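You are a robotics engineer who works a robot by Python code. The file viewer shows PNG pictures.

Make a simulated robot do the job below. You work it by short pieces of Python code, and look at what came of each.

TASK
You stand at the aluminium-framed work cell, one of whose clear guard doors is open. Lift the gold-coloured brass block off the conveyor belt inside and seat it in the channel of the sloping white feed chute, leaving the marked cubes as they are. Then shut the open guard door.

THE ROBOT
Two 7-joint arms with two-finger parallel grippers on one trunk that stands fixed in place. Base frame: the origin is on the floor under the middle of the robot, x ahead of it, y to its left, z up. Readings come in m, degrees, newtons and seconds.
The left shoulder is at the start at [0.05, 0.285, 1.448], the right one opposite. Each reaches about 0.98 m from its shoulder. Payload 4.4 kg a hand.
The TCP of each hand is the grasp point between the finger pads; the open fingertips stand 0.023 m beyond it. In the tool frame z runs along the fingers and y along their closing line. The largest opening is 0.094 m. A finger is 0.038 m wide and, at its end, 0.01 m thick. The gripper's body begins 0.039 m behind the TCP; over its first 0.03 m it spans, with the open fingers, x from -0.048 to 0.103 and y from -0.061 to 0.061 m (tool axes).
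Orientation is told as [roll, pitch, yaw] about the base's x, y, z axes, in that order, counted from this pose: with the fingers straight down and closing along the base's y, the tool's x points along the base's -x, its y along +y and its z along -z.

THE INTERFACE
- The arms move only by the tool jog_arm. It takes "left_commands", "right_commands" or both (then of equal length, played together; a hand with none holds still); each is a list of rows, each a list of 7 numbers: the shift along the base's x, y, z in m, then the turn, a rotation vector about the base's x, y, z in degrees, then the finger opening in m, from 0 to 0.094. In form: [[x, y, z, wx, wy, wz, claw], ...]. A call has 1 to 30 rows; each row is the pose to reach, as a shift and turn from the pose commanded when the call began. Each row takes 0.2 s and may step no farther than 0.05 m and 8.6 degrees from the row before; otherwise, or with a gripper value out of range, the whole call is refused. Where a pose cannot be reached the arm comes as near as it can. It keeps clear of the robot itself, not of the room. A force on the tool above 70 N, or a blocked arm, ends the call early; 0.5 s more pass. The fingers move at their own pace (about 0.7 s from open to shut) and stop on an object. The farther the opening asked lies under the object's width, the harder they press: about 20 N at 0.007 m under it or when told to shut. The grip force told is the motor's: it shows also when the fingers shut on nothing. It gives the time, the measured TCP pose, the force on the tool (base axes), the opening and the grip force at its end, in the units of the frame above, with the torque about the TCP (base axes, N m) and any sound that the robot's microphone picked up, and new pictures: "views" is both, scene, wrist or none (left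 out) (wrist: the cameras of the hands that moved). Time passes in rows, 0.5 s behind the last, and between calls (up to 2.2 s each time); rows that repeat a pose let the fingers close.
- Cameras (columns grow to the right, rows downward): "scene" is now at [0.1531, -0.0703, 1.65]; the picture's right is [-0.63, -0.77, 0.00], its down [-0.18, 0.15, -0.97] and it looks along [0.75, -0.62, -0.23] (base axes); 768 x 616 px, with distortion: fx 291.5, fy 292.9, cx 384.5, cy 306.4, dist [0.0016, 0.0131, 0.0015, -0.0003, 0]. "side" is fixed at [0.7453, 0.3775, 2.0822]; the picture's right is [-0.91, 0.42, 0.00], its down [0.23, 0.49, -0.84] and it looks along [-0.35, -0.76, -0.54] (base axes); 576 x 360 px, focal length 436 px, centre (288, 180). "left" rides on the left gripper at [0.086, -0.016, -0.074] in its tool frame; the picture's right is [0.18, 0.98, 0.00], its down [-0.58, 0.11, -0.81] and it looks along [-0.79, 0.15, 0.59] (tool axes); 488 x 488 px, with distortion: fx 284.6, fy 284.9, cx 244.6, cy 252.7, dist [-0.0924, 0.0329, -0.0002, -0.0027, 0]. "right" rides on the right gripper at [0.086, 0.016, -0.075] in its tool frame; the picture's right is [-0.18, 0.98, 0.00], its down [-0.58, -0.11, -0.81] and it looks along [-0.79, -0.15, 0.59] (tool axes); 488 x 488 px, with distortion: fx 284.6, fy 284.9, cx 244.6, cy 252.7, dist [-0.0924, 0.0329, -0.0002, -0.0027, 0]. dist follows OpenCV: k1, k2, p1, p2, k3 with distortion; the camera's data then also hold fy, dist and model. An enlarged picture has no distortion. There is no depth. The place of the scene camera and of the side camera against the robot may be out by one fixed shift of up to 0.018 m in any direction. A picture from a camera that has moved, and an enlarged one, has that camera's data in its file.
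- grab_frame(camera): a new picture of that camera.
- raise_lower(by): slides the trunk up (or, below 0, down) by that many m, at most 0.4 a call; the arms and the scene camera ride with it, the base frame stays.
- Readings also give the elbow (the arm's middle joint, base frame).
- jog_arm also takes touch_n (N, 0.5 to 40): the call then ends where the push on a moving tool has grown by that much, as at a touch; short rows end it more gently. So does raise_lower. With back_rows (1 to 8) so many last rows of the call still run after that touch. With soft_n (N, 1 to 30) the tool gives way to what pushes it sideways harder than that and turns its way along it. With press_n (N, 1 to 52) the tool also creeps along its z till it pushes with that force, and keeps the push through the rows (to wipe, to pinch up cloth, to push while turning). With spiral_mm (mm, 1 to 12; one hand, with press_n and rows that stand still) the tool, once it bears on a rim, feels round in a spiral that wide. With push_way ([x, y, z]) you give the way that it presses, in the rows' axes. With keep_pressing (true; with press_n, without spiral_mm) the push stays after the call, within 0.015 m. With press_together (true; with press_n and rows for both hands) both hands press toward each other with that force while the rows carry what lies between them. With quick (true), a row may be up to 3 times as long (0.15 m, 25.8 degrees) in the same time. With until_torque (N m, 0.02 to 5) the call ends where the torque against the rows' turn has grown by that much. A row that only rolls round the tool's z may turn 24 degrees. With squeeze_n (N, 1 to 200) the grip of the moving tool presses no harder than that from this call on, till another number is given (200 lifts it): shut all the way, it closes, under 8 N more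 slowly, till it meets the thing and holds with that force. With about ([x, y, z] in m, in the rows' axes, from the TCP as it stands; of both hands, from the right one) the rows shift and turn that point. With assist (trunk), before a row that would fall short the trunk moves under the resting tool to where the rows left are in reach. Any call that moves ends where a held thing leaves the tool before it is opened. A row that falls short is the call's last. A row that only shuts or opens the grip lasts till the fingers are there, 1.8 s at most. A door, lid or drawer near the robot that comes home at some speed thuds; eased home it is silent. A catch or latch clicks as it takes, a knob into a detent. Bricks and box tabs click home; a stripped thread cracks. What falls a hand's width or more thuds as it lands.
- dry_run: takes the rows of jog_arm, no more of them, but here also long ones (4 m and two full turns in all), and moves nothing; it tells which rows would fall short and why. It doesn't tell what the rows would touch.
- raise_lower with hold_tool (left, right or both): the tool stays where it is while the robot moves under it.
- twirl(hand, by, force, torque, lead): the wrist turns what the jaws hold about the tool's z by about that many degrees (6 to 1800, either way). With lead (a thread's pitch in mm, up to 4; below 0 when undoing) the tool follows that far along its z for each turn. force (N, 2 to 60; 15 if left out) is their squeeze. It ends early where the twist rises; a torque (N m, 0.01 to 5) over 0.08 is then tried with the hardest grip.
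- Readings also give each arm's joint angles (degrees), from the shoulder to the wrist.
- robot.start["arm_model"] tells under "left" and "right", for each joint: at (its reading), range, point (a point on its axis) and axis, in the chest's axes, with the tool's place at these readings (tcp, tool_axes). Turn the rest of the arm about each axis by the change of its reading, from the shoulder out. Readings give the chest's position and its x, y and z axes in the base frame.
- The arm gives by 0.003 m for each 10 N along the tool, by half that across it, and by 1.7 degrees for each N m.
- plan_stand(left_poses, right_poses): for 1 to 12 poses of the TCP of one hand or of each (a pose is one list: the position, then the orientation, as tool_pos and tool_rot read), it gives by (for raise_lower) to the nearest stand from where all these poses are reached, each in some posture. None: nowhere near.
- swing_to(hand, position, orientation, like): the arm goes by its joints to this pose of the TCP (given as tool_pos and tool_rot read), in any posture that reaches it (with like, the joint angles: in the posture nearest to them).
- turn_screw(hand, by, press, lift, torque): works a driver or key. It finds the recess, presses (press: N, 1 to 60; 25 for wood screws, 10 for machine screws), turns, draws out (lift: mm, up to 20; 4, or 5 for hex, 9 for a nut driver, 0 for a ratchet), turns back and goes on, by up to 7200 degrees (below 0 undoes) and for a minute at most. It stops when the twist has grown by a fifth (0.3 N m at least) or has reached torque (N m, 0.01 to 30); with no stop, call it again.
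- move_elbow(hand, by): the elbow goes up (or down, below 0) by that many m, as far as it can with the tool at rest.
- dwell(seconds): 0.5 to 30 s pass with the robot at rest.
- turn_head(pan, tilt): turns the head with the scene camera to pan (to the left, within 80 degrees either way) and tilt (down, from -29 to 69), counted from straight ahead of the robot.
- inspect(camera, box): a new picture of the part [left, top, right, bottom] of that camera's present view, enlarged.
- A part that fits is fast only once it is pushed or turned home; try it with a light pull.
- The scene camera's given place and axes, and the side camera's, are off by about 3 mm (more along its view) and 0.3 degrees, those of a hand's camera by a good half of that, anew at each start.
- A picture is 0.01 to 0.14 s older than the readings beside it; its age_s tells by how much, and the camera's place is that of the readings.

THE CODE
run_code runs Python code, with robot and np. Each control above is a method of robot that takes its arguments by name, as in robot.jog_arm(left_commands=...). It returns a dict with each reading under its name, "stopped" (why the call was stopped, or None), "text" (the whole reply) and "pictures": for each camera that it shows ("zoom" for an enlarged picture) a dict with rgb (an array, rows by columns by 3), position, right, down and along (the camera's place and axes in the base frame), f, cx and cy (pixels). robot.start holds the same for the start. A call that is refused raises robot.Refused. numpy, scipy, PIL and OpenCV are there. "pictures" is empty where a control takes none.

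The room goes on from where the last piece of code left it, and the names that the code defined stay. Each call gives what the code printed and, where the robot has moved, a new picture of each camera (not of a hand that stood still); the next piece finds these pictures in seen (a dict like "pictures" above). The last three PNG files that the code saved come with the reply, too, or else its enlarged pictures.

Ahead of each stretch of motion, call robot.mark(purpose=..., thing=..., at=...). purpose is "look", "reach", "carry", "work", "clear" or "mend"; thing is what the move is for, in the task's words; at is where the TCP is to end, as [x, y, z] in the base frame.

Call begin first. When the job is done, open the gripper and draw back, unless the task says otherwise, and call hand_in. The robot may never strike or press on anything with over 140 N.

Request:
begin()

```text
The code runs in /workdir/runs/start0.
clock: 0.0
left_tool_pos: [0.3537, -0.0186, 1.6746]
left_tool_rot: [0.0, 0.1, -0.1]
left_contact_force: [0.2, -0.6, -0.4]
left_wrist_torque: [-0.04, 0.0, 0.03]
left_finger_gap: 0.094
left_grasp_force: 0.1
left_joint angles: [127.6, 12.8, -72.9, 95.9, -48.8, 107.4, -84.6]
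left_elbow: [0.3734, 0.3596, 1.7055]
right_tool_pos: [0.4143, -0.5131, 1.8847]
right_tool_rot: [0.0, -0.1, 0.1]
right_contact_force: [-0.1, -0.7, 0.7]
right_wrist_torque: [0.0, 0.04, 0.01]
right_finger_gap: 0.094
right_grasp_force: 0.1
right_joint angles: [169.6, -1.0, 136.4, 57.6, 8.7, 115.2, 140.6]
right_elbow: [0.141, -0.2929, 1.8567]
trunk travel left (down, up): [-0.527, 0.036]
chest position: [-0.0001, -0.0, 1.4477]
chest axes: [[1.0, 0.0, 0.0], [0.0, 1.0, 0.0], [0.0, 0.0, 1.0]]
head pan, tilt: [-39.3, 13.4]
at 0 s; pictures: scene, right, left, side
```

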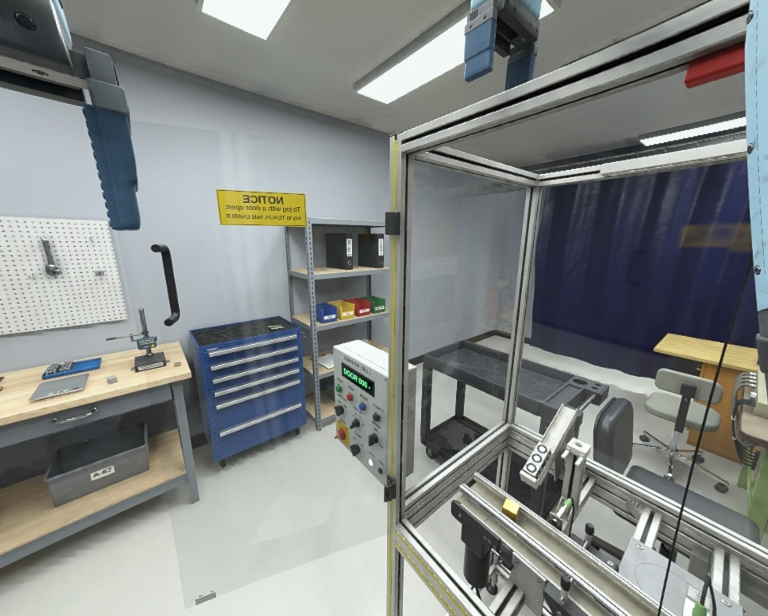

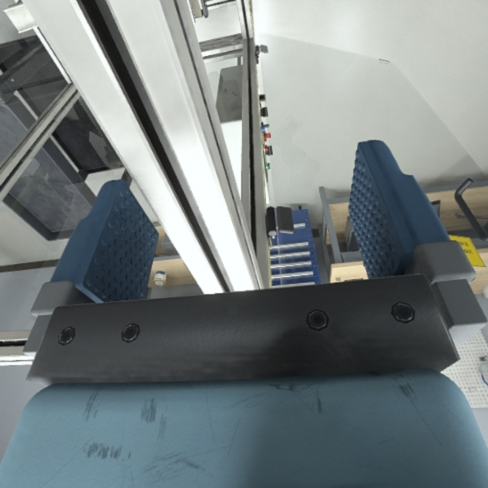

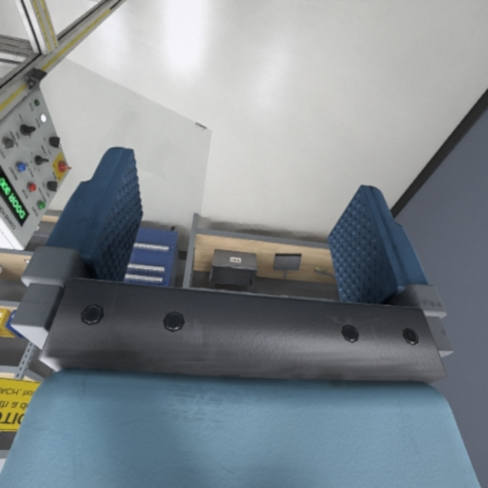

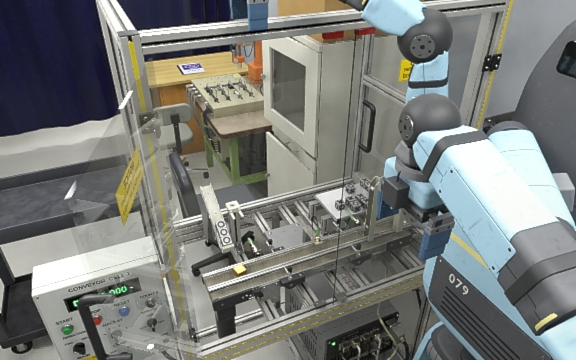

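```python
import json
from PIL import Image
print(robot.start.keys())
print(robot.start['arm_model'])
for k,v in robot.start['pictures'].items():
    print(k,{a:b for a,b in v.items() if a!='rgb'})
S0=robot.start['pictures']
def save(p,name,scale=1):
    im=Image.fromarray(p['rgb'] if isinstance(p,dict) else p)
    if scale!=1: im=im.resize((int(im.width*scale),int(im.height*scale)),Image.LANCZOS)
    im.save(name)
z1=robot.inspect(camera='scene',box=[440,380,640,580]);save(z1['pictures']['zoom'],'z1.png')
print({a:b for a,b in z1['pictures']['zoom'].items() if a!='rgb'}, z1['pictures']['zoom']['rgb'].shape)
z2=robot.inspect(camera='side',box=[180,170,300,290]);save(z2['pictures']['zoom'],'z2.png')
print({a:b for a,b in z2['pictures']['zoom'].items() if a!='rgb'}, z2['pictures']['zoom']['rgb'].shape)
save(S0['side'],'side.png',2.5)
```

```text
dict_keys(['stopped', 'text', 'clock', 'left_tool_pos', 'left_tool_rot', 'left_contact_force', 'left_wrist_torque', 'left_finger_gap', 'left_grasp_force', 'left_joint angles', 'left_elbow', 'right_tool_pos', 'right_tool_rot', 'right_contact_force', 'right_wrist_torque', 'right_finger_gap', 'right_grasp_force', 'right_joint angles', 'right_elbow', 'trunk travel left (down, up)', 'chest position', 'chest axes', 'head pan, tilt', 'pictures', 'arm_model'])
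{'left': {'at': [127.6, 12.82, -72.93, 95.88, -48.77, 107.4, -84.56], 'range': [[-66.0, 170.0], [-23.0, 147.0], [-147.0, 147.0], [2.0, 144.0], [-164.0, 164.0], [-115.0, 115.0], [-172.0, 172.0]], 'point': [[0.05, 0.2094, 0.0], [0.05, 0.285, 0.0], [0.1473, 0.313, 0.075], [0.3742, 0.3595, 0.2571], [0.378, 0.2405, 0.308], [0.3535, -0.0179, 0.3893], [0.3535, -0.0179, 0.3343]], 'axis': [[0.0, -1.0, 0.0], [-0.6102, 0.0, 0.7923], [-0.7725, -0.2219, -0.595], [0.6349, -0.2863, -0.7176], [0.0902, 0.9499, -0.2991], [0.9955, -0.0946, 0.0], [0.0001, 0.0001, 1.0]], 'slides': [False, False, False, False, False, False, False], 'tcp': [0.3535, -0.018, 0.2273], 'tool_axes': [[-1.0, -0.0002, 0.0001], [-0.0002, 1.0, -0.0001], [-0.0001, -0.0001, -1.0]]}, 'right': {'at': [169.6, -0.99, 136.36, 57.58, 8.68, 115.16, 140.59], 'range': [[-66.0, 170.0], [-23.0, 147.0], [-147.0, 147.0], [2.0, 144.0], [-164.0, 164.0], [-115.0, 115.0], [-172.0, 172.0]], 'point': [[0.05, -0.2094, 0.0], [0.05, -0.285, 0.0], [0.0728, -0.2828, 0.1239], [0.1401, -0.2916, 0.4107], [0.225, -0.3573, 0.4832], [0.4153, -0.5132, 0.5992], [0.4153, -0.5133, 0.5442]], 'axis': [[0.0, -1.0, 0.0], [0.9836, 0.0, -0.1806], [0.1805, 0.0172, 0.9834], [0.6766, 0.7235, -0.1369], [0.6994, -0.5733, 0.4268], [0.6341, 0.7733, -0.0004], [0.0011, -0.0014, -1.0]], 'slides': [False, False, False, False, False, False, False], 'tcp': [0.4155, -0.5134, 0.4372], 'tool_axes': [[-1.0, -0.001, -0.0011], [-0.001, 1.0, -0.0014], [0.0011, -0.0014, -1.0]]}}
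scene {'position': array([ 0.1531, -0.0703,  1.65  ]), 'right': array([-0.6338, -0.7735,  0.    ]), 'down': array([-0.1787,  0.1464, -0.973 ]), 'along': array([ 0.7526, -0.6167, -0.231 ]), 'f': 291.5, 'cx': 384.5, 'cy': 306.4, 'fy': 292.9, 'dist': array([ 0.0016,  0.0131,  0.0015, -0.0003,  0.    ]), 'model': 'radial', 'age_s': 0.02}
right {'position': array([ 0.328 , -0.497 ,  1.9601]), 'right': array([ 0.1821,  0.9833, -0.0023]), 'down': array([ 0.5812, -0.1058,  0.8069]), 'along': array([ 0.7931, -0.1483, -0.5907]), 'f': 284.6, 'cx': 244.6, 'cy': 252.7, 'fy': 284.9, 'dist': array([-0.0924,  0.0329, -0.0002, -0.0027,  0.    ]), 'model': 'radial', 'age_s': 0.046}
left {'position': array([ 0.2681, -0.0346,  1.7494]), 'right': array([-0.1857,  0.9826,  0.0015]), 'down': array([0.582 , 0.1087, 0.8059]), 'along': array([ 0.7917,  0.1505, -0.5921]), 'f': 284.6, 'cx': 244.6, 'cy': 252.7, 'fy': 284.9, 'dist': array([-0.0924,  0.0329, -0.0002, -0.0027,  0.    ]), 'model': 'radial', 'age_s': 0.028}
side {'position': array([0.7453, 0.3775, 2.0822]), 'right': array([-0.9081,  0.4187,  0.    ]), 'down': array([ 0.226 ,  0.4902, -0.8418]), 'along': array([-0.3524, -0.7645, -0.5398]), 'f': 436.5, 'cx': 288.0, 'cy': 180.0, 'age_s': 0.052}
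{'position': array([ 0.1531, -0.0703,  1.65  ]), 'right': array([-0.6338, -0.7735,  0.    ]), 'down': array([-0.1787,  0.1464, -0.973 ]), 'along': array([ 0.7526, -0.6167, -0.231 ]), 'f': 913.9, 'cx': -98.7, 'cy': -226.2, 'age_s': 0.02} (614, 768, 3)
{'position': array([0.7453, 0.3775, 2.0822]), 'right': array([-0.9081,  0.4187,  0.    ]), 'down': array([ 0.226 ,  0.4902, -0.8418]), 'along': array([-0.3524, -0.7645, -0.5398]), 'f': 1309.5, 'cx': 432.0, 'cy': 30.0, 'age_s': 0.052} (360, 576, 3)
at 0 s; pictures: z1.png, z2.png, side.png
```

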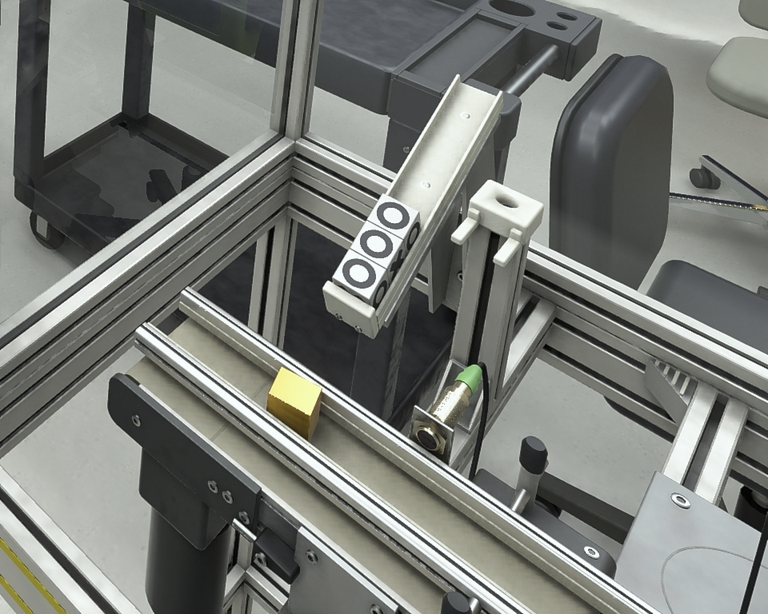

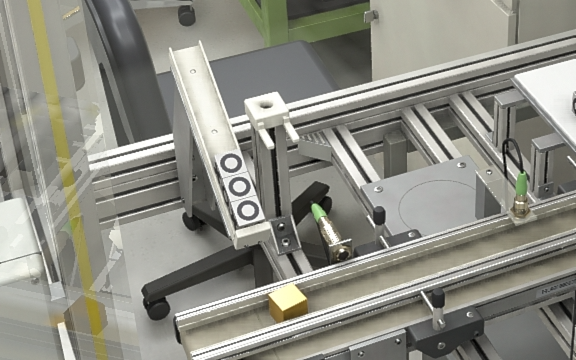

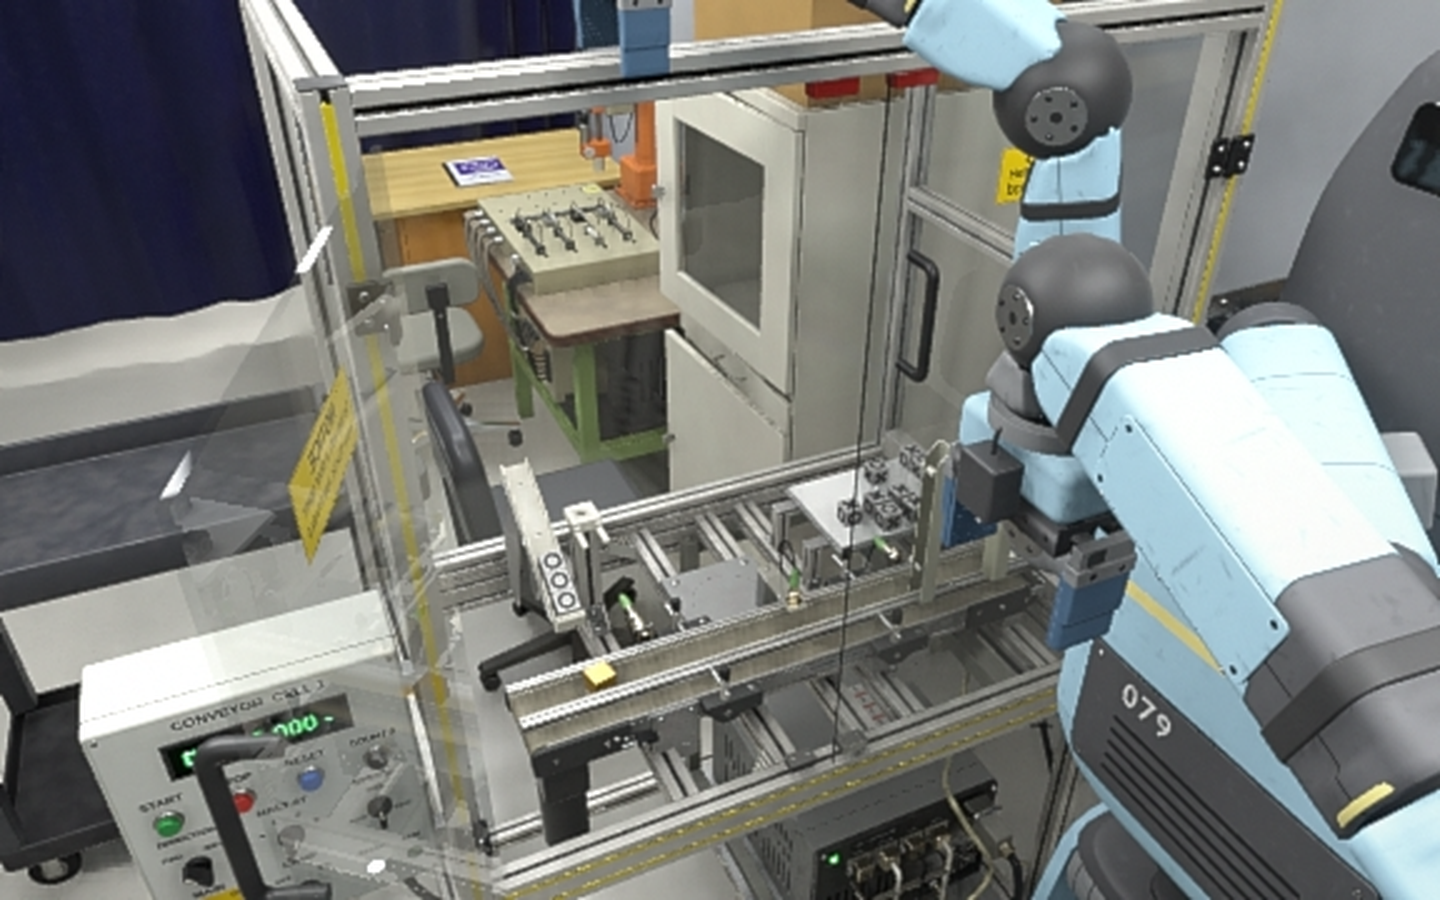

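```python
import cv2
from scipy.spatial.transform import Rotation as Rot
def ray(p,u,v):
    fx=p['f'];fy=p.get('fy',fx)
    if 'dist' in p and p['dist'] is not None:
        K=np.array([[fx,0,p['cx']],[0,fy,p['cy']],[0,0,1]])
        x,y=cv2.undistortPointsIter(np.array([[[u,v]]],float),K,np.array(p['dist']),None,None,(3,50,1e-9))[0,0]
    else:
        x=(u-p['cx'])/fx;y=(v-p['cy'])/fy
    d=np.array(p['along'])+x*np.array(p['right'])+y*np.array(p['down'])
    return np.array(p['position'],float),d/np.linalg.norm(d)
def proj(p,X):
    X=np.atleast_2d(X)-np.array(p['position'])
    c=np.stack([X@np.array(p['right']),X@np.array(p['down']),X@np.array(p['along'])],1)
    fx=p['f'];fy=p.get('fy',fx)
    K=np.array([[fx,0,p['cx']],[0,fy,p['cy']],[0,0,1]])
    uv,_=cv2.projectPoints(c,np.zeros(3),np.zeros(3),K,np.array(p.get('dist',np.zeros(5)),float))
    return uv[:,0]
def tri(*obs):
    A=np.zeros((3,3));b=np.zeros(3);R=[]
    for p,u,v in obs:
        o,d=ray(p,u,v);M=np.eye(3)-np.outer(d,d);A+=M;b+=M@o;R.append((o,d,M))
    X=np.linalg.solve(A,b)
    return X,[round(float(np.linalg.norm(M@(X-o))),4) for o,d,M in R]
def onz(p,u,v,z):
    o,d=ray(p,u,v);return o+d*(z-o[2])/d[2]
def zoom(cam,box,name=None,scale=1):
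    p=robot.inspect(camera=cam,box=box)['pictures']['zoom']
    if name: save(p,name,scale)
    return p
np.set_printoptions(precision=4,suppress=True)
A1=zoom('scene',[470,460,570,540],'a1.png',1.5)
A2=zoom('scene',[495,398,610,490],'a2.png',1.5)
B1=zoom('side',[200,230,280,280],'b1.png',2)
for p in (A1,A2,B1): print(p['f'],p['cx'],p['cy'],p['rgb'].shape)
```

```text
2253.8 -655.2 -1167.0 (614, 768, 3)
1963.0 -739.6 -607.1 (614, 768, 3)
3142.8 633.6 -360.0 (360, 576, 3)
at 0 s; pictures: a1.png, a2.png, b1.png
```

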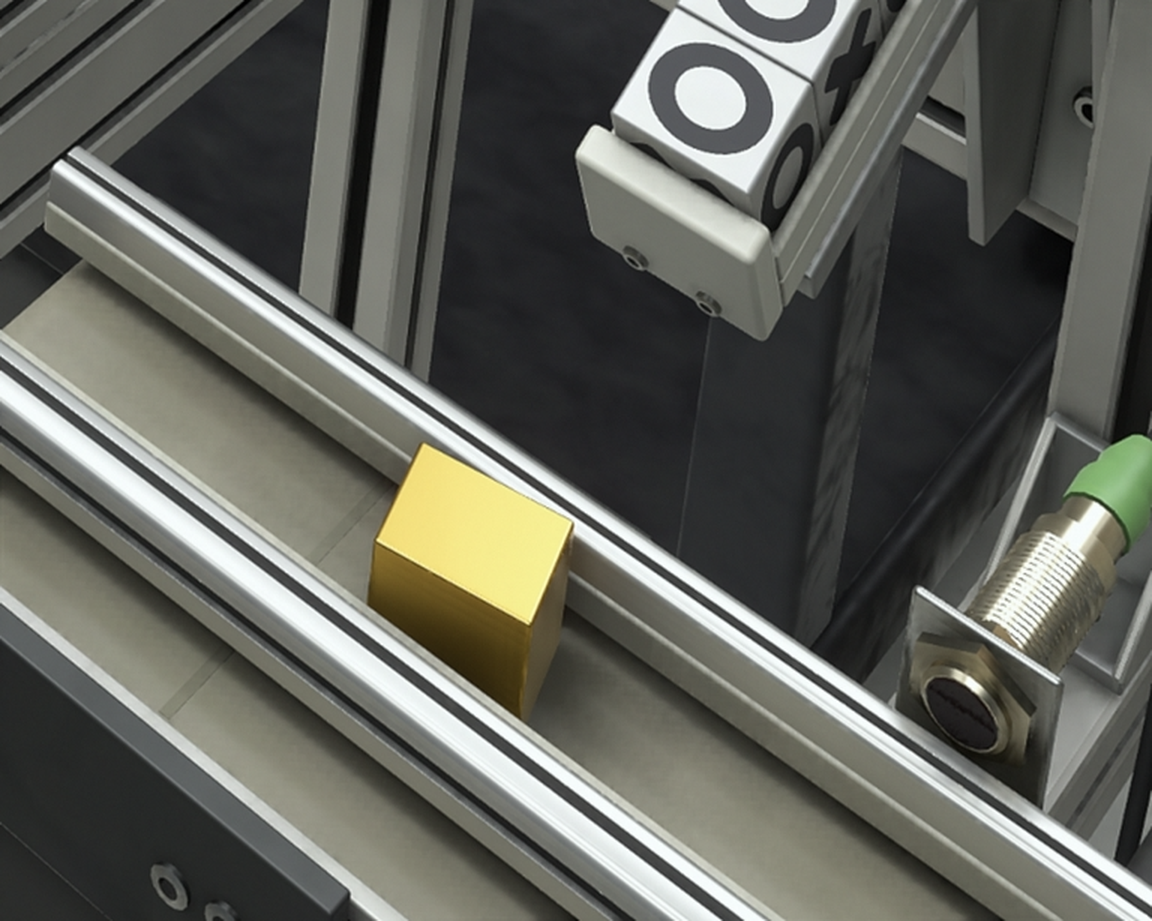

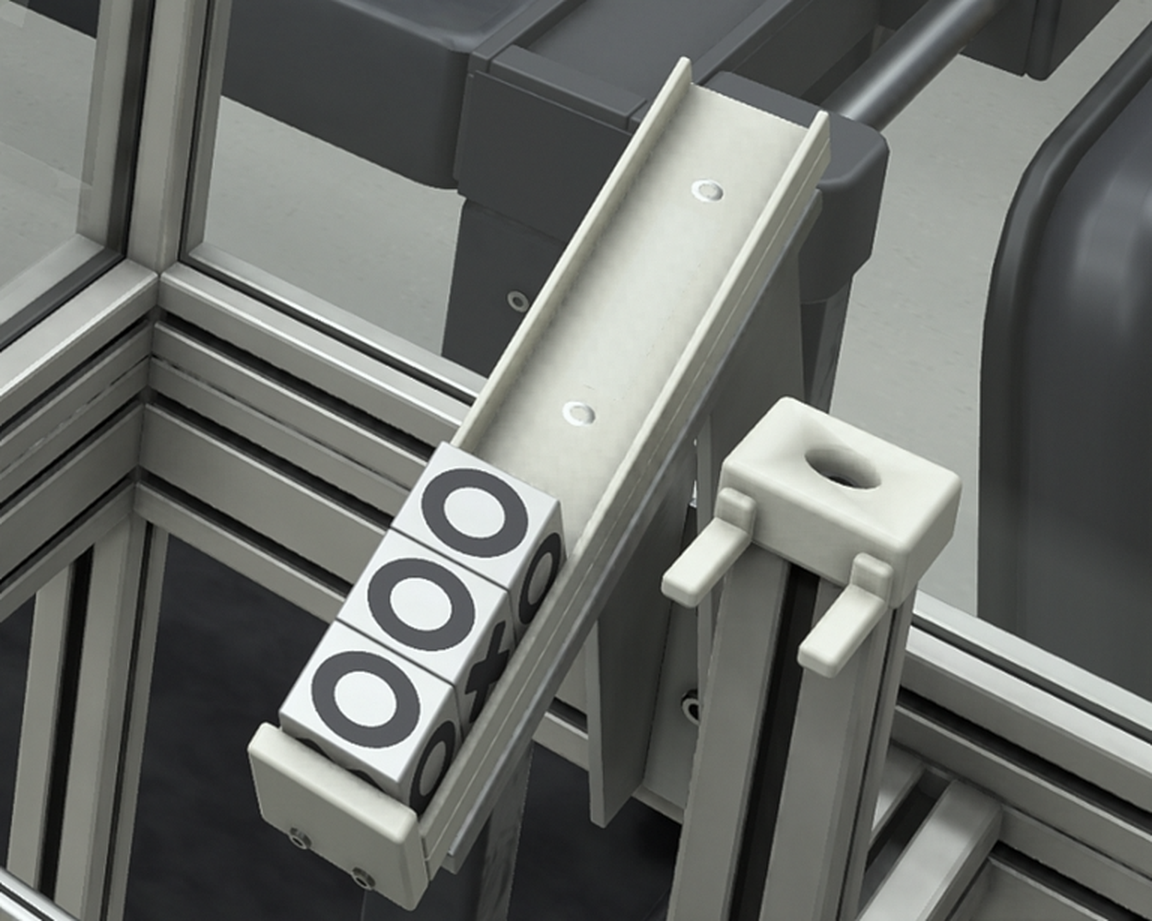

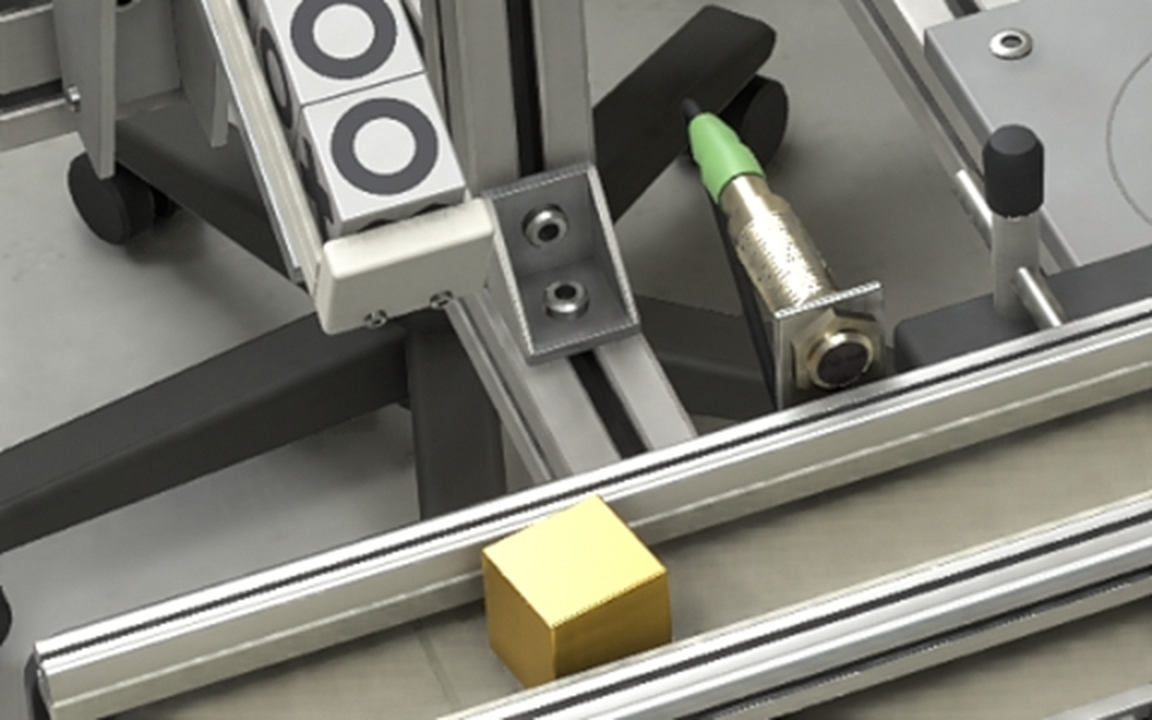

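```python
B2=zoom('side',[160,180,275,255],'b2.png',2)
# block top corners; scene: left(376,541), far-left(424,444), far-right(574,521), near(529,623)
# side: near(553,627) = +x,+y ; left(483,550)= +x,-y ; far(595,495) = -x,-y ; right(667,570) = -x,+y
def s(p,u,v,k): return (p,(u+.5)/k-.5,(v+.5)/k-.5)
pairs=[((376,541),(553,627)),((424,444),(483,550)),((574,521),(595,495)),((529,623),(667,570))]
BC=[]
for a,b in pairs:
    X,e=tri(s(A1,*a,1.5),s(B1,*b,2));BC.append(X);print(X,e)
BC=np.array(BC)
for i in range(4):
    d=BC[(i+1)%4]-BC[i];print(np.linalg.norm(d),np.degrees(np.arctan2(d[1],d[0])))
print(tri(s(A1,711,97,1.5),s(B1,385,146,2)))
print('rail end',tri(s(A1,60,160,1.5),s(B1,45,672,2)))
```

```text
[ 0.4384 -0.6999  0.9791] [0.0041, 0.0041]
[ 0.4451 -0.7333  0.9779] [0.0041, 0.0041]
[ 0.4133 -0.7407  0.9774] [0.004, 0.004]
[ 0.4066 -0.7066  0.9793] [0.004, 0.004]
0.034098586379749246 -78.66902174941015
0.032599198427110995 -166.97306748255625
0.03481957079534517 101.20905996736427
0.03250982159007076 11.811344255138398
(array([ 0.4328, -0.8396,  1.0206]), [0.0042, 0.0042])
rail end (array([ 0.5528, -0.7492,  0.9683]), [0.0031, 0.0031])
at 0 s; pictures: b2.png
```

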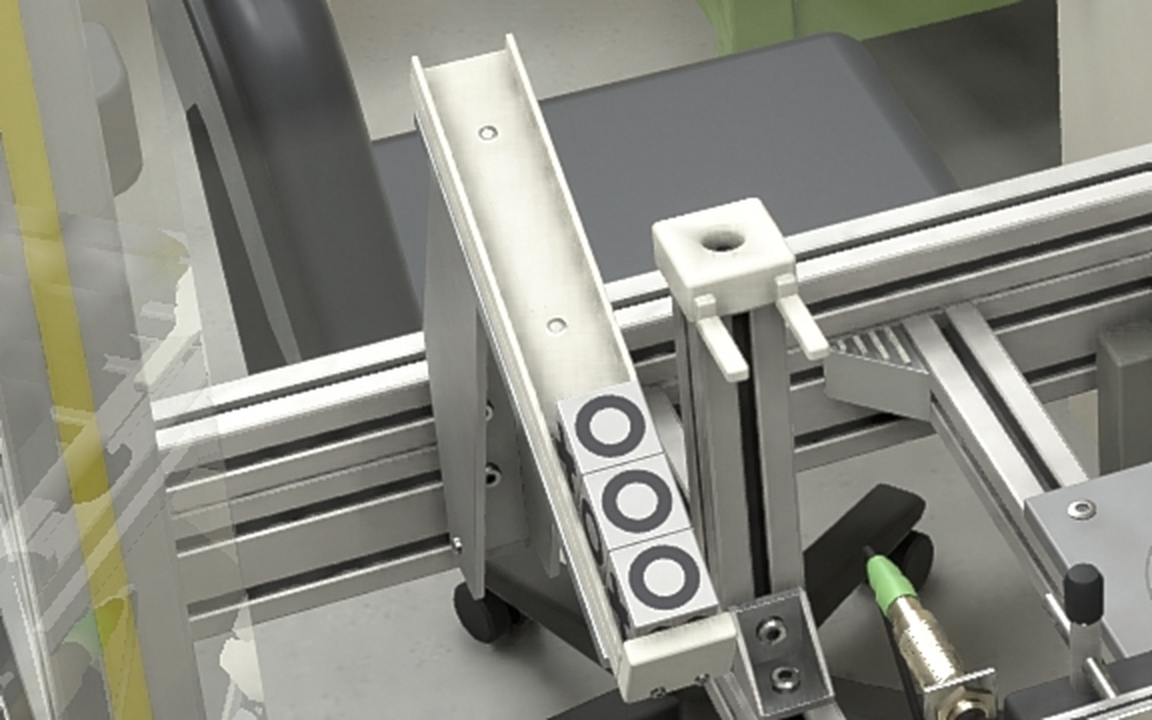

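```python
pts={'O1':((365,699),(664,577)),'O2':((421,605),(637,501)),'O3':((475,512),(609,426)),
'screw_lo':((578,412),(557,325)),'screw_hi':((707,190),(488,132)),
'wall+x top':((684,59),(415,58)),'wall-x top':((823,112),(510,35)),
'floor+x top':((691,84),(425,69)),
'c3 +x top':((443,442),(558,400)),'c3 -x top':((558,500),(636,381)),
'c1 +x bot':((280,712),(634,629)),'c1 -x bot':((399,783),(718,605)),
'post far+x':((787,398),(654,222)),'post far-x':((961,477),(756,198)),'post near-x':((906,547),(793,262)),'post near+x':((724,464),(690,287)),
'prong+x':((678,586),(737,372)),'prong-x':((818,655),(818,350))}
P={}
for k,(a,b) in pts.items():
    X,e=tri(s(A2,*a,1.5),s(B2,*b,2));P[k]=X;print(k,X,e)
for a,b in (('O1','O3'),('screw_lo','screw_hi')):
    d=P[b]-P[a];print(np.linalg.norm(d),np.degrees(np.arctan2(d[2],np.hypot(d[0],d[1]))),np.degrees(np.arctan2(d[1],d[0])))
C1=zoom('scene',[100,100,460,388],'c1.png',1.5)
C2=zoom('scene',[130,360,450,616],'c2.png',1.5)
C3=zoom('side',[0,0,288,180],'c3.png',2)
```

```text
O1 [ 0.433  -0.8399  1.0205] [0.0045, 0.0045]
O2 [ 0.4329 -0.8709  1.0347] [0.0046, 0.0046]
O3 [ 0.4332 -0.9027  1.049 ] [0.0045, 0.0045]
screw_lo [ 0.4328 -0.9746  1.0484] [0.005, 0.005]
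screw_hi [ 0.4328 -1.0621  1.0885] [0.0054, 0.0054]
wall+x top [ 0.4534 -1.0907  1.1144] [0.005, 0.005]
wall-x top [ 0.4125 -1.0909  1.1146] [0.005, 0.005]
floor+x top [ 0.45   -1.0902  1.1075] [0.0056, 0.0056]
c3 +x top [ 0.449  -0.9166  1.0567] [0.0049, 0.0049]
c3 -x top [ 0.4169 -0.9175  1.0556] [0.0045, 0.0045]
c1 +x bot [ 0.45   -0.8267  1.0114] [0.0041, 0.0041]
c1 -x bot [ 0.4166 -0.8258  1.0121] [0.004, 0.004]
post far+x [ 0.3842 -0.9918  1.0738] [0.0052, 0.0052]
post far-x [ 0.3401 -0.9926  1.0729] [0.0047, 0.0047]
post near-x [ 0.3402 -0.9466  1.0724] [0.0034, 0.0034]
post near+x [ 0.3846 -0.9436  1.0743] [0.0044, 0.0044]
prong+x [ 0.3798 -0.9024  1.0587] [0.0044, 0.0044]
prong-x [ 0.3456 -0.9034  1.0585] [0.0041, 0.0041]
0.06904276644366336 24.4211872505609 -89.86317066558007
0.09623139811995318 24.613998898233 -90.00587536713769
at 0 s; pictures: c1.png, c2.png, c3.png
```

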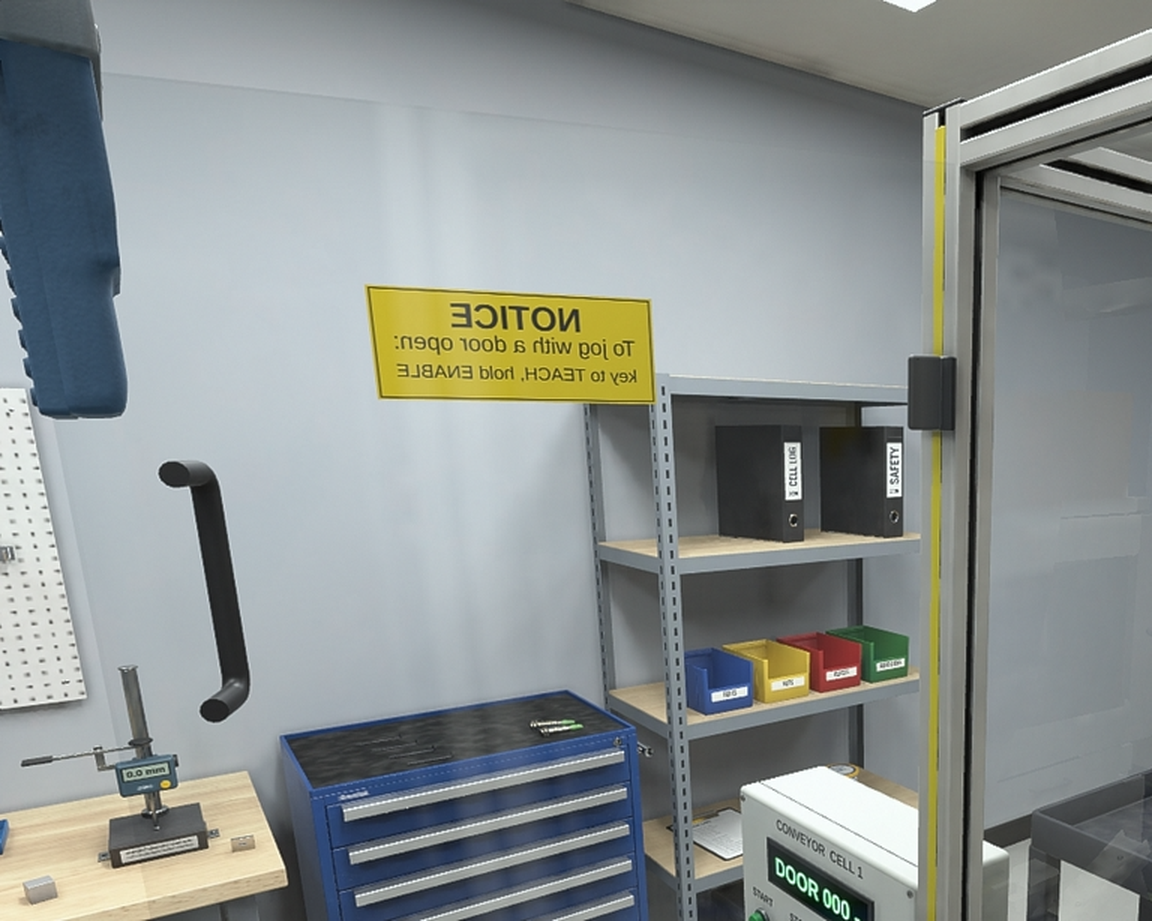

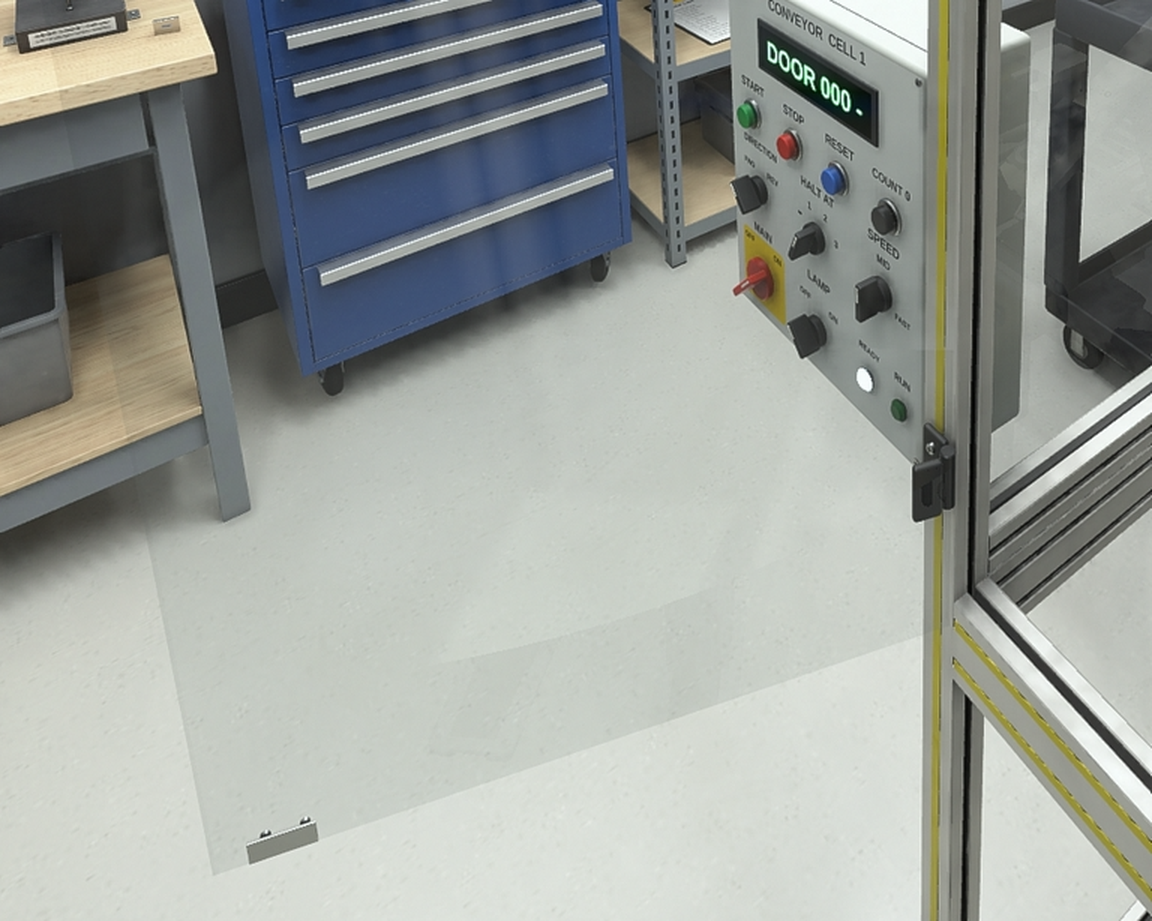

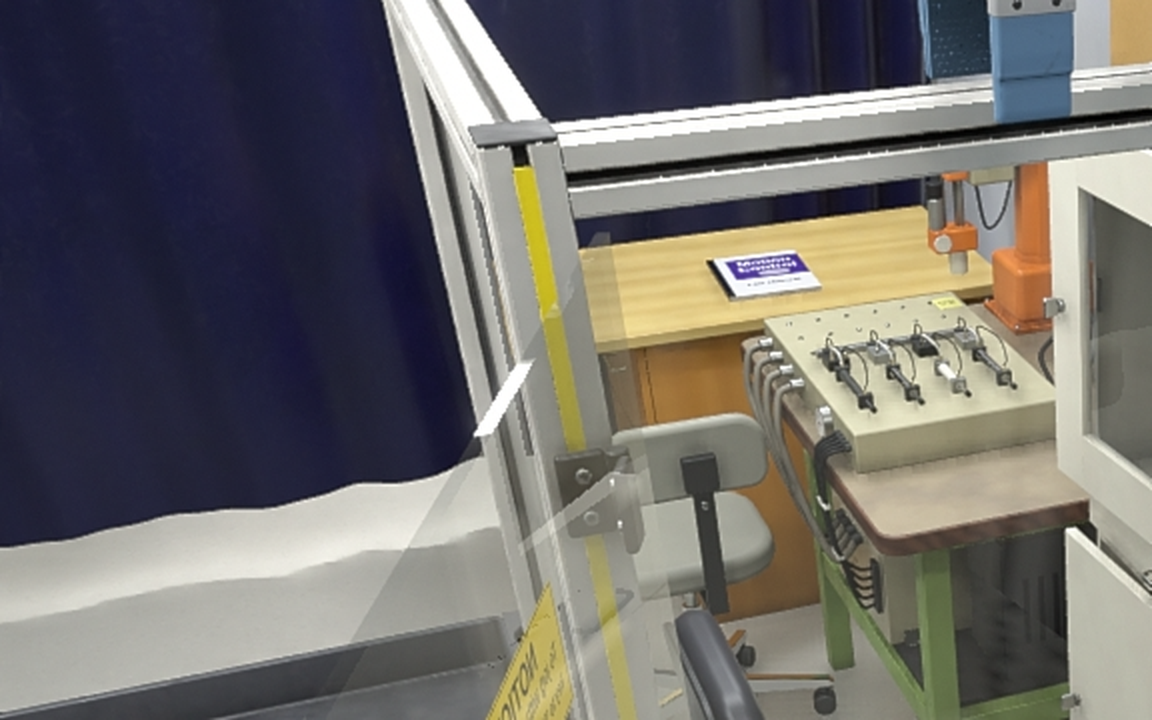

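```python
C4=zoom('side',[20,180,308,360],'c4.png',2)
C5=zoom('side',[240,0,528,180],'c5.png',2)
C6=zoom('side',[220,160,508,340],'c6.png',2)
print('post top', tri(s(C1,962,100,1.5),s(C3,557,138,2)), tri(s(C1,923,113,1.5),s(C3,478,146,2)))
print('notice TR',tri(s(C1,651,299,1.5),s(C3,550,583,2)))
sd=S0['side'];sc=S0['scene']
print('notice TL',tri(s(C1,365,285,1.5),s(sd,289,488,2.5)))
print('notice BL',tri(s(C1,379,399,1.5),s(sd,311,565,2.5)))
```

```text
post top (array([ 0.6471, -0.5225,  1.8627]), [0.0021, 0.0021]) (array([ 0.6836, -0.5206,  1.8633]), [0.0021, 0.0021])
notice TR (array([ 0.7032, -0.3267,  1.7299]), [0.0004, 0.0004])
notice TL (array([ 0.7544, -0.1865,  1.7305]), [0.0006, 0.0006])
notice BL (array([ 0.7535, -0.1871,  1.6724]), [0.002, 0.002])
at 0 s; pictures: c4.png, c5.png, c6.png
```

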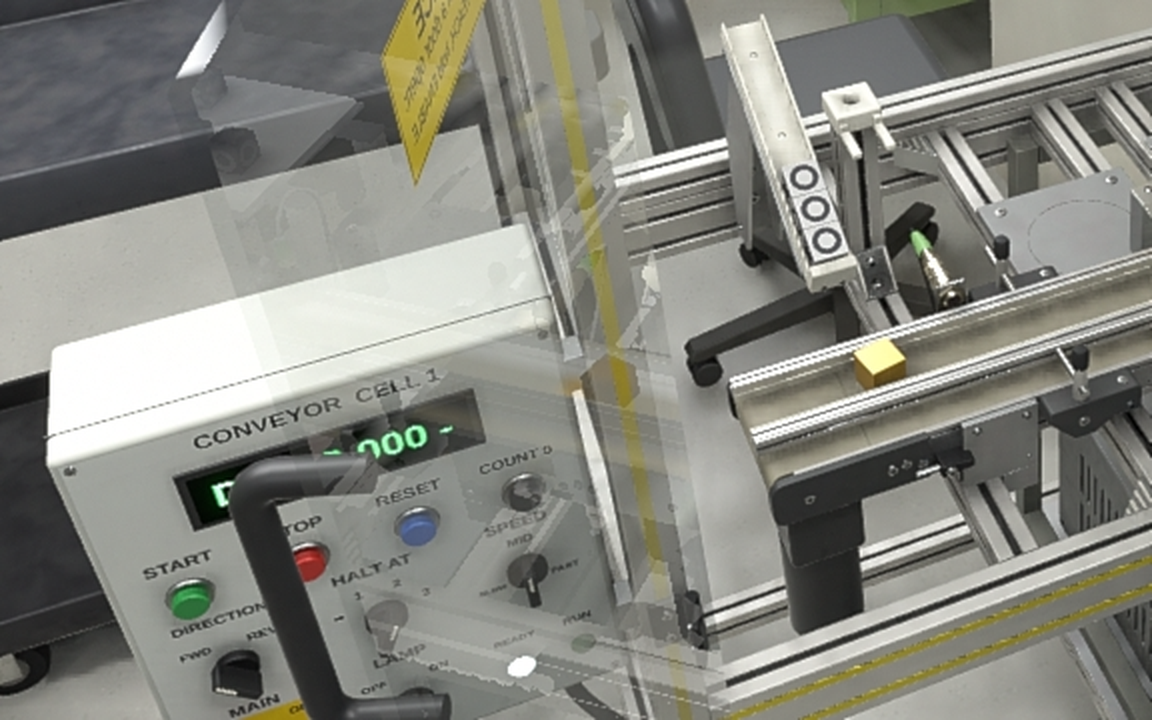

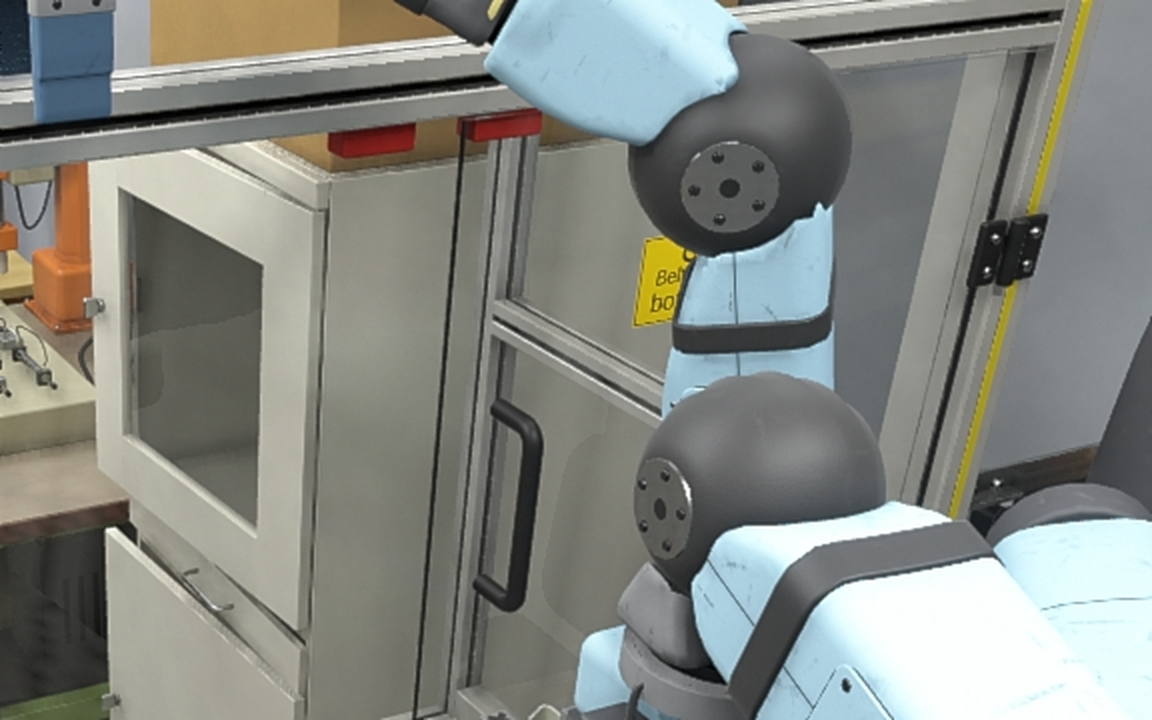

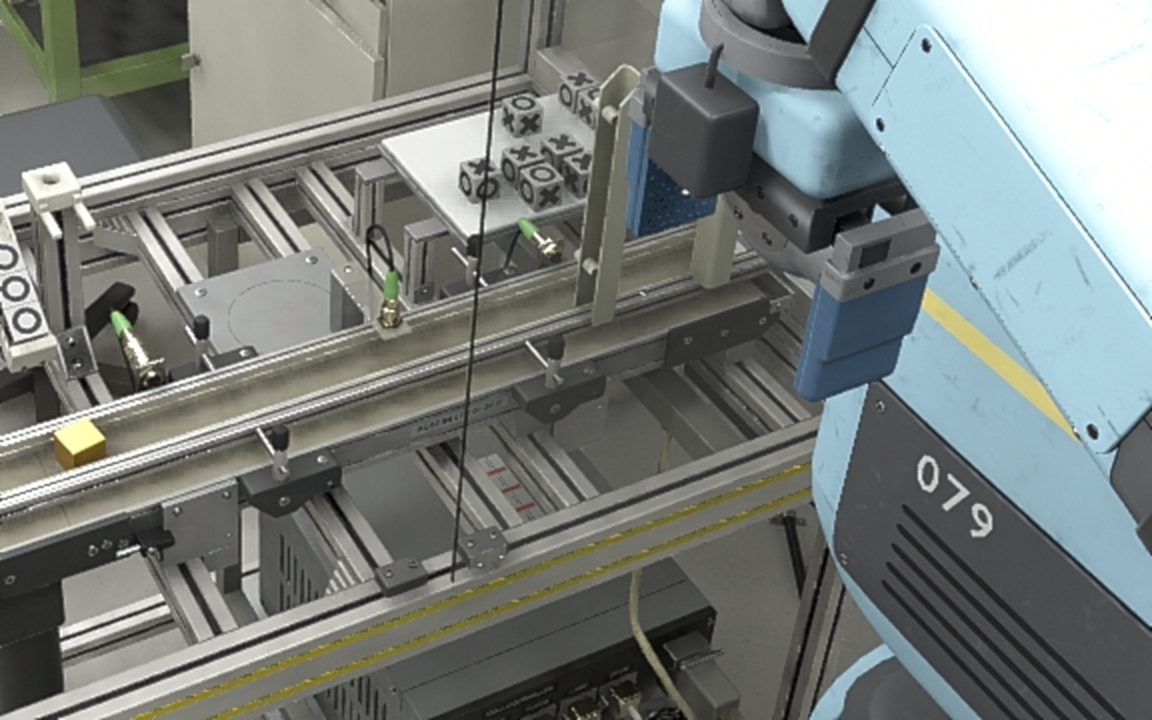

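```python
def onplane(p,u,v,n,d0):
    o,d=ray(p,u,v);n=np.array(n,float);return o+d*(d0-o@n)/(d@n)
print('handle top base',tri(s(C1,176,474,1.5),s(C4,366,474,2)))
print('handle bot base',tri(s(C1,214,710,1.5),s(C4,441,708,2)))
print('handle top corner',tri(s(C1,205,480,1.5),s(C4,256,486,2)))
print('hinge lo',tri(s(C2,946,470,1.5),s(C4,693,615,2)))
print('hinge hi',tri(s(C1,946,392,1.5),s(C3,618,485,2)))
# closed door edge
for y in (-0.51,-0.52,-0.53):
    print(y,onplane(*s(C6,454,580,2),[0,1,0],y),onplane(*s(C5,463,125,2),[0,1,0],y),onplane(sc,659,614,[0,1,0],y),onplane(sc,750,268,[0,1,0],y))
# door plane
h=np.array([0.637,-0.512]);t=np.array([0.7544,-0.1865])-np.array([0.7032,-0.3267]);t/=np.linalg.norm(t)
print(np.degrees(np.arctan2(t[1],t[0])))
n=np.array([t[1],-t[0],0]);d0=n@np.array([0.7032,-0.3267,0])
print('door bottom free',onplane(*s(C2,213,875,1.5),n,d0),'bottom hinge',onplane(*s(C2,922,635,1.5),n,d0))
print('door top',onplane(*s(C1,105,73,1.5),n,d0),onplane(*s(C1,922,160,1.5),n,d0), 'edge', onplane(*s(C1,57,430,1.5),n,d0))
print('strike',onplane(*s(C2,282,842,1.5),n,d0))
print('red',onplane(*s(C5,342,158,2),[0,1,0],-0.525),onplane(*s(C5,414,150,2),[0,1,0],-0.525))
print('rail bottom',onplane(*s(C5,200,148,2),[0,1,0],-0.522))
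print('sill',onplane(*s(C6,300,640,2),[0,1,0],-0.522),'catch',onplane(*s(C6,405,587,2),[0,1,0],-0.522))
print('closed handle', onplane(*s(C5,497,407,2),[0,1,0],-0.515),onplane(*s(C5,480,585,2),[0,1,0],-0.515))
D1=zoom('scene',[480,0,768,230],'d1.png',1.5)
D2=zoom('scene',[480,386,768,616],'d2.png',1.5)
D3=zoom('scene',[370,100,600,284],'d3.png',1.5)
```

```text
handle top base (array([ 0.7901, -0.0923,  1.6314]), [0.0002, 0.0002])
handle bot base (array([ 0.7895, -0.092 ,  1.5028]), [0.0018, 0.0018])
handle top corner (array([ 0.8247, -0.1064,  1.627 ]), [0.0005, 0.0005])
hinge lo (array([ 0.6469, -0.5071,  0.9952]), [0.0026, 0.0026])
hinge hi (array([ 0.6488, -0.5135,  1.683 ]), [0.0031, 0.0031])
-0.51 [ 0.1613 -0.51    0.8892] [ 0.1615 -0.51    1.8235] [ 0.1547 -0.51    1.1961] [ 0.1543 -0.51    1.6207]
-0.52 [ 0.1547 -0.52    0.8758] [ 0.155  -0.52    1.8206] [ 0.1547 -0.52    1.1858] [ 0.1544 -0.52    1.62  ]
-0.53 [ 0.1481 -0.53    0.8623] [ 0.1484 -0.53    1.8177] [ 0.1548 -0.53    1.1754] [ 0.1544 -0.53    1.6194]
69.93818152370687
door bottom free [ 0.8069 -0.0426  0.8596] bottom hinge [ 0.6465 -0.482   0.8566]
door top [ 0.7889 -0.0921  1.821 ] [ 0.645  -0.4861  1.8191] edge [ 0.805  -0.0479  1.6538]
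strike [ 0.7937 -0.0789  0.867 ]
red [ 0.2333 -0.525   1.8088] [ 0.1846 -0.525   1.8081]
rail bottom [ 0.3261 -0.522   1.8253]
sill [ 0.3047 -0.522   0.8702] catch [ 0.2034 -0.522   0.888 ]
closed handle [ 0.114  -0.515   1.6372] [ 0.1133 -0.515   1.505 ]
at 0 s; pictures: d1.png, d2.png, d3.png
```

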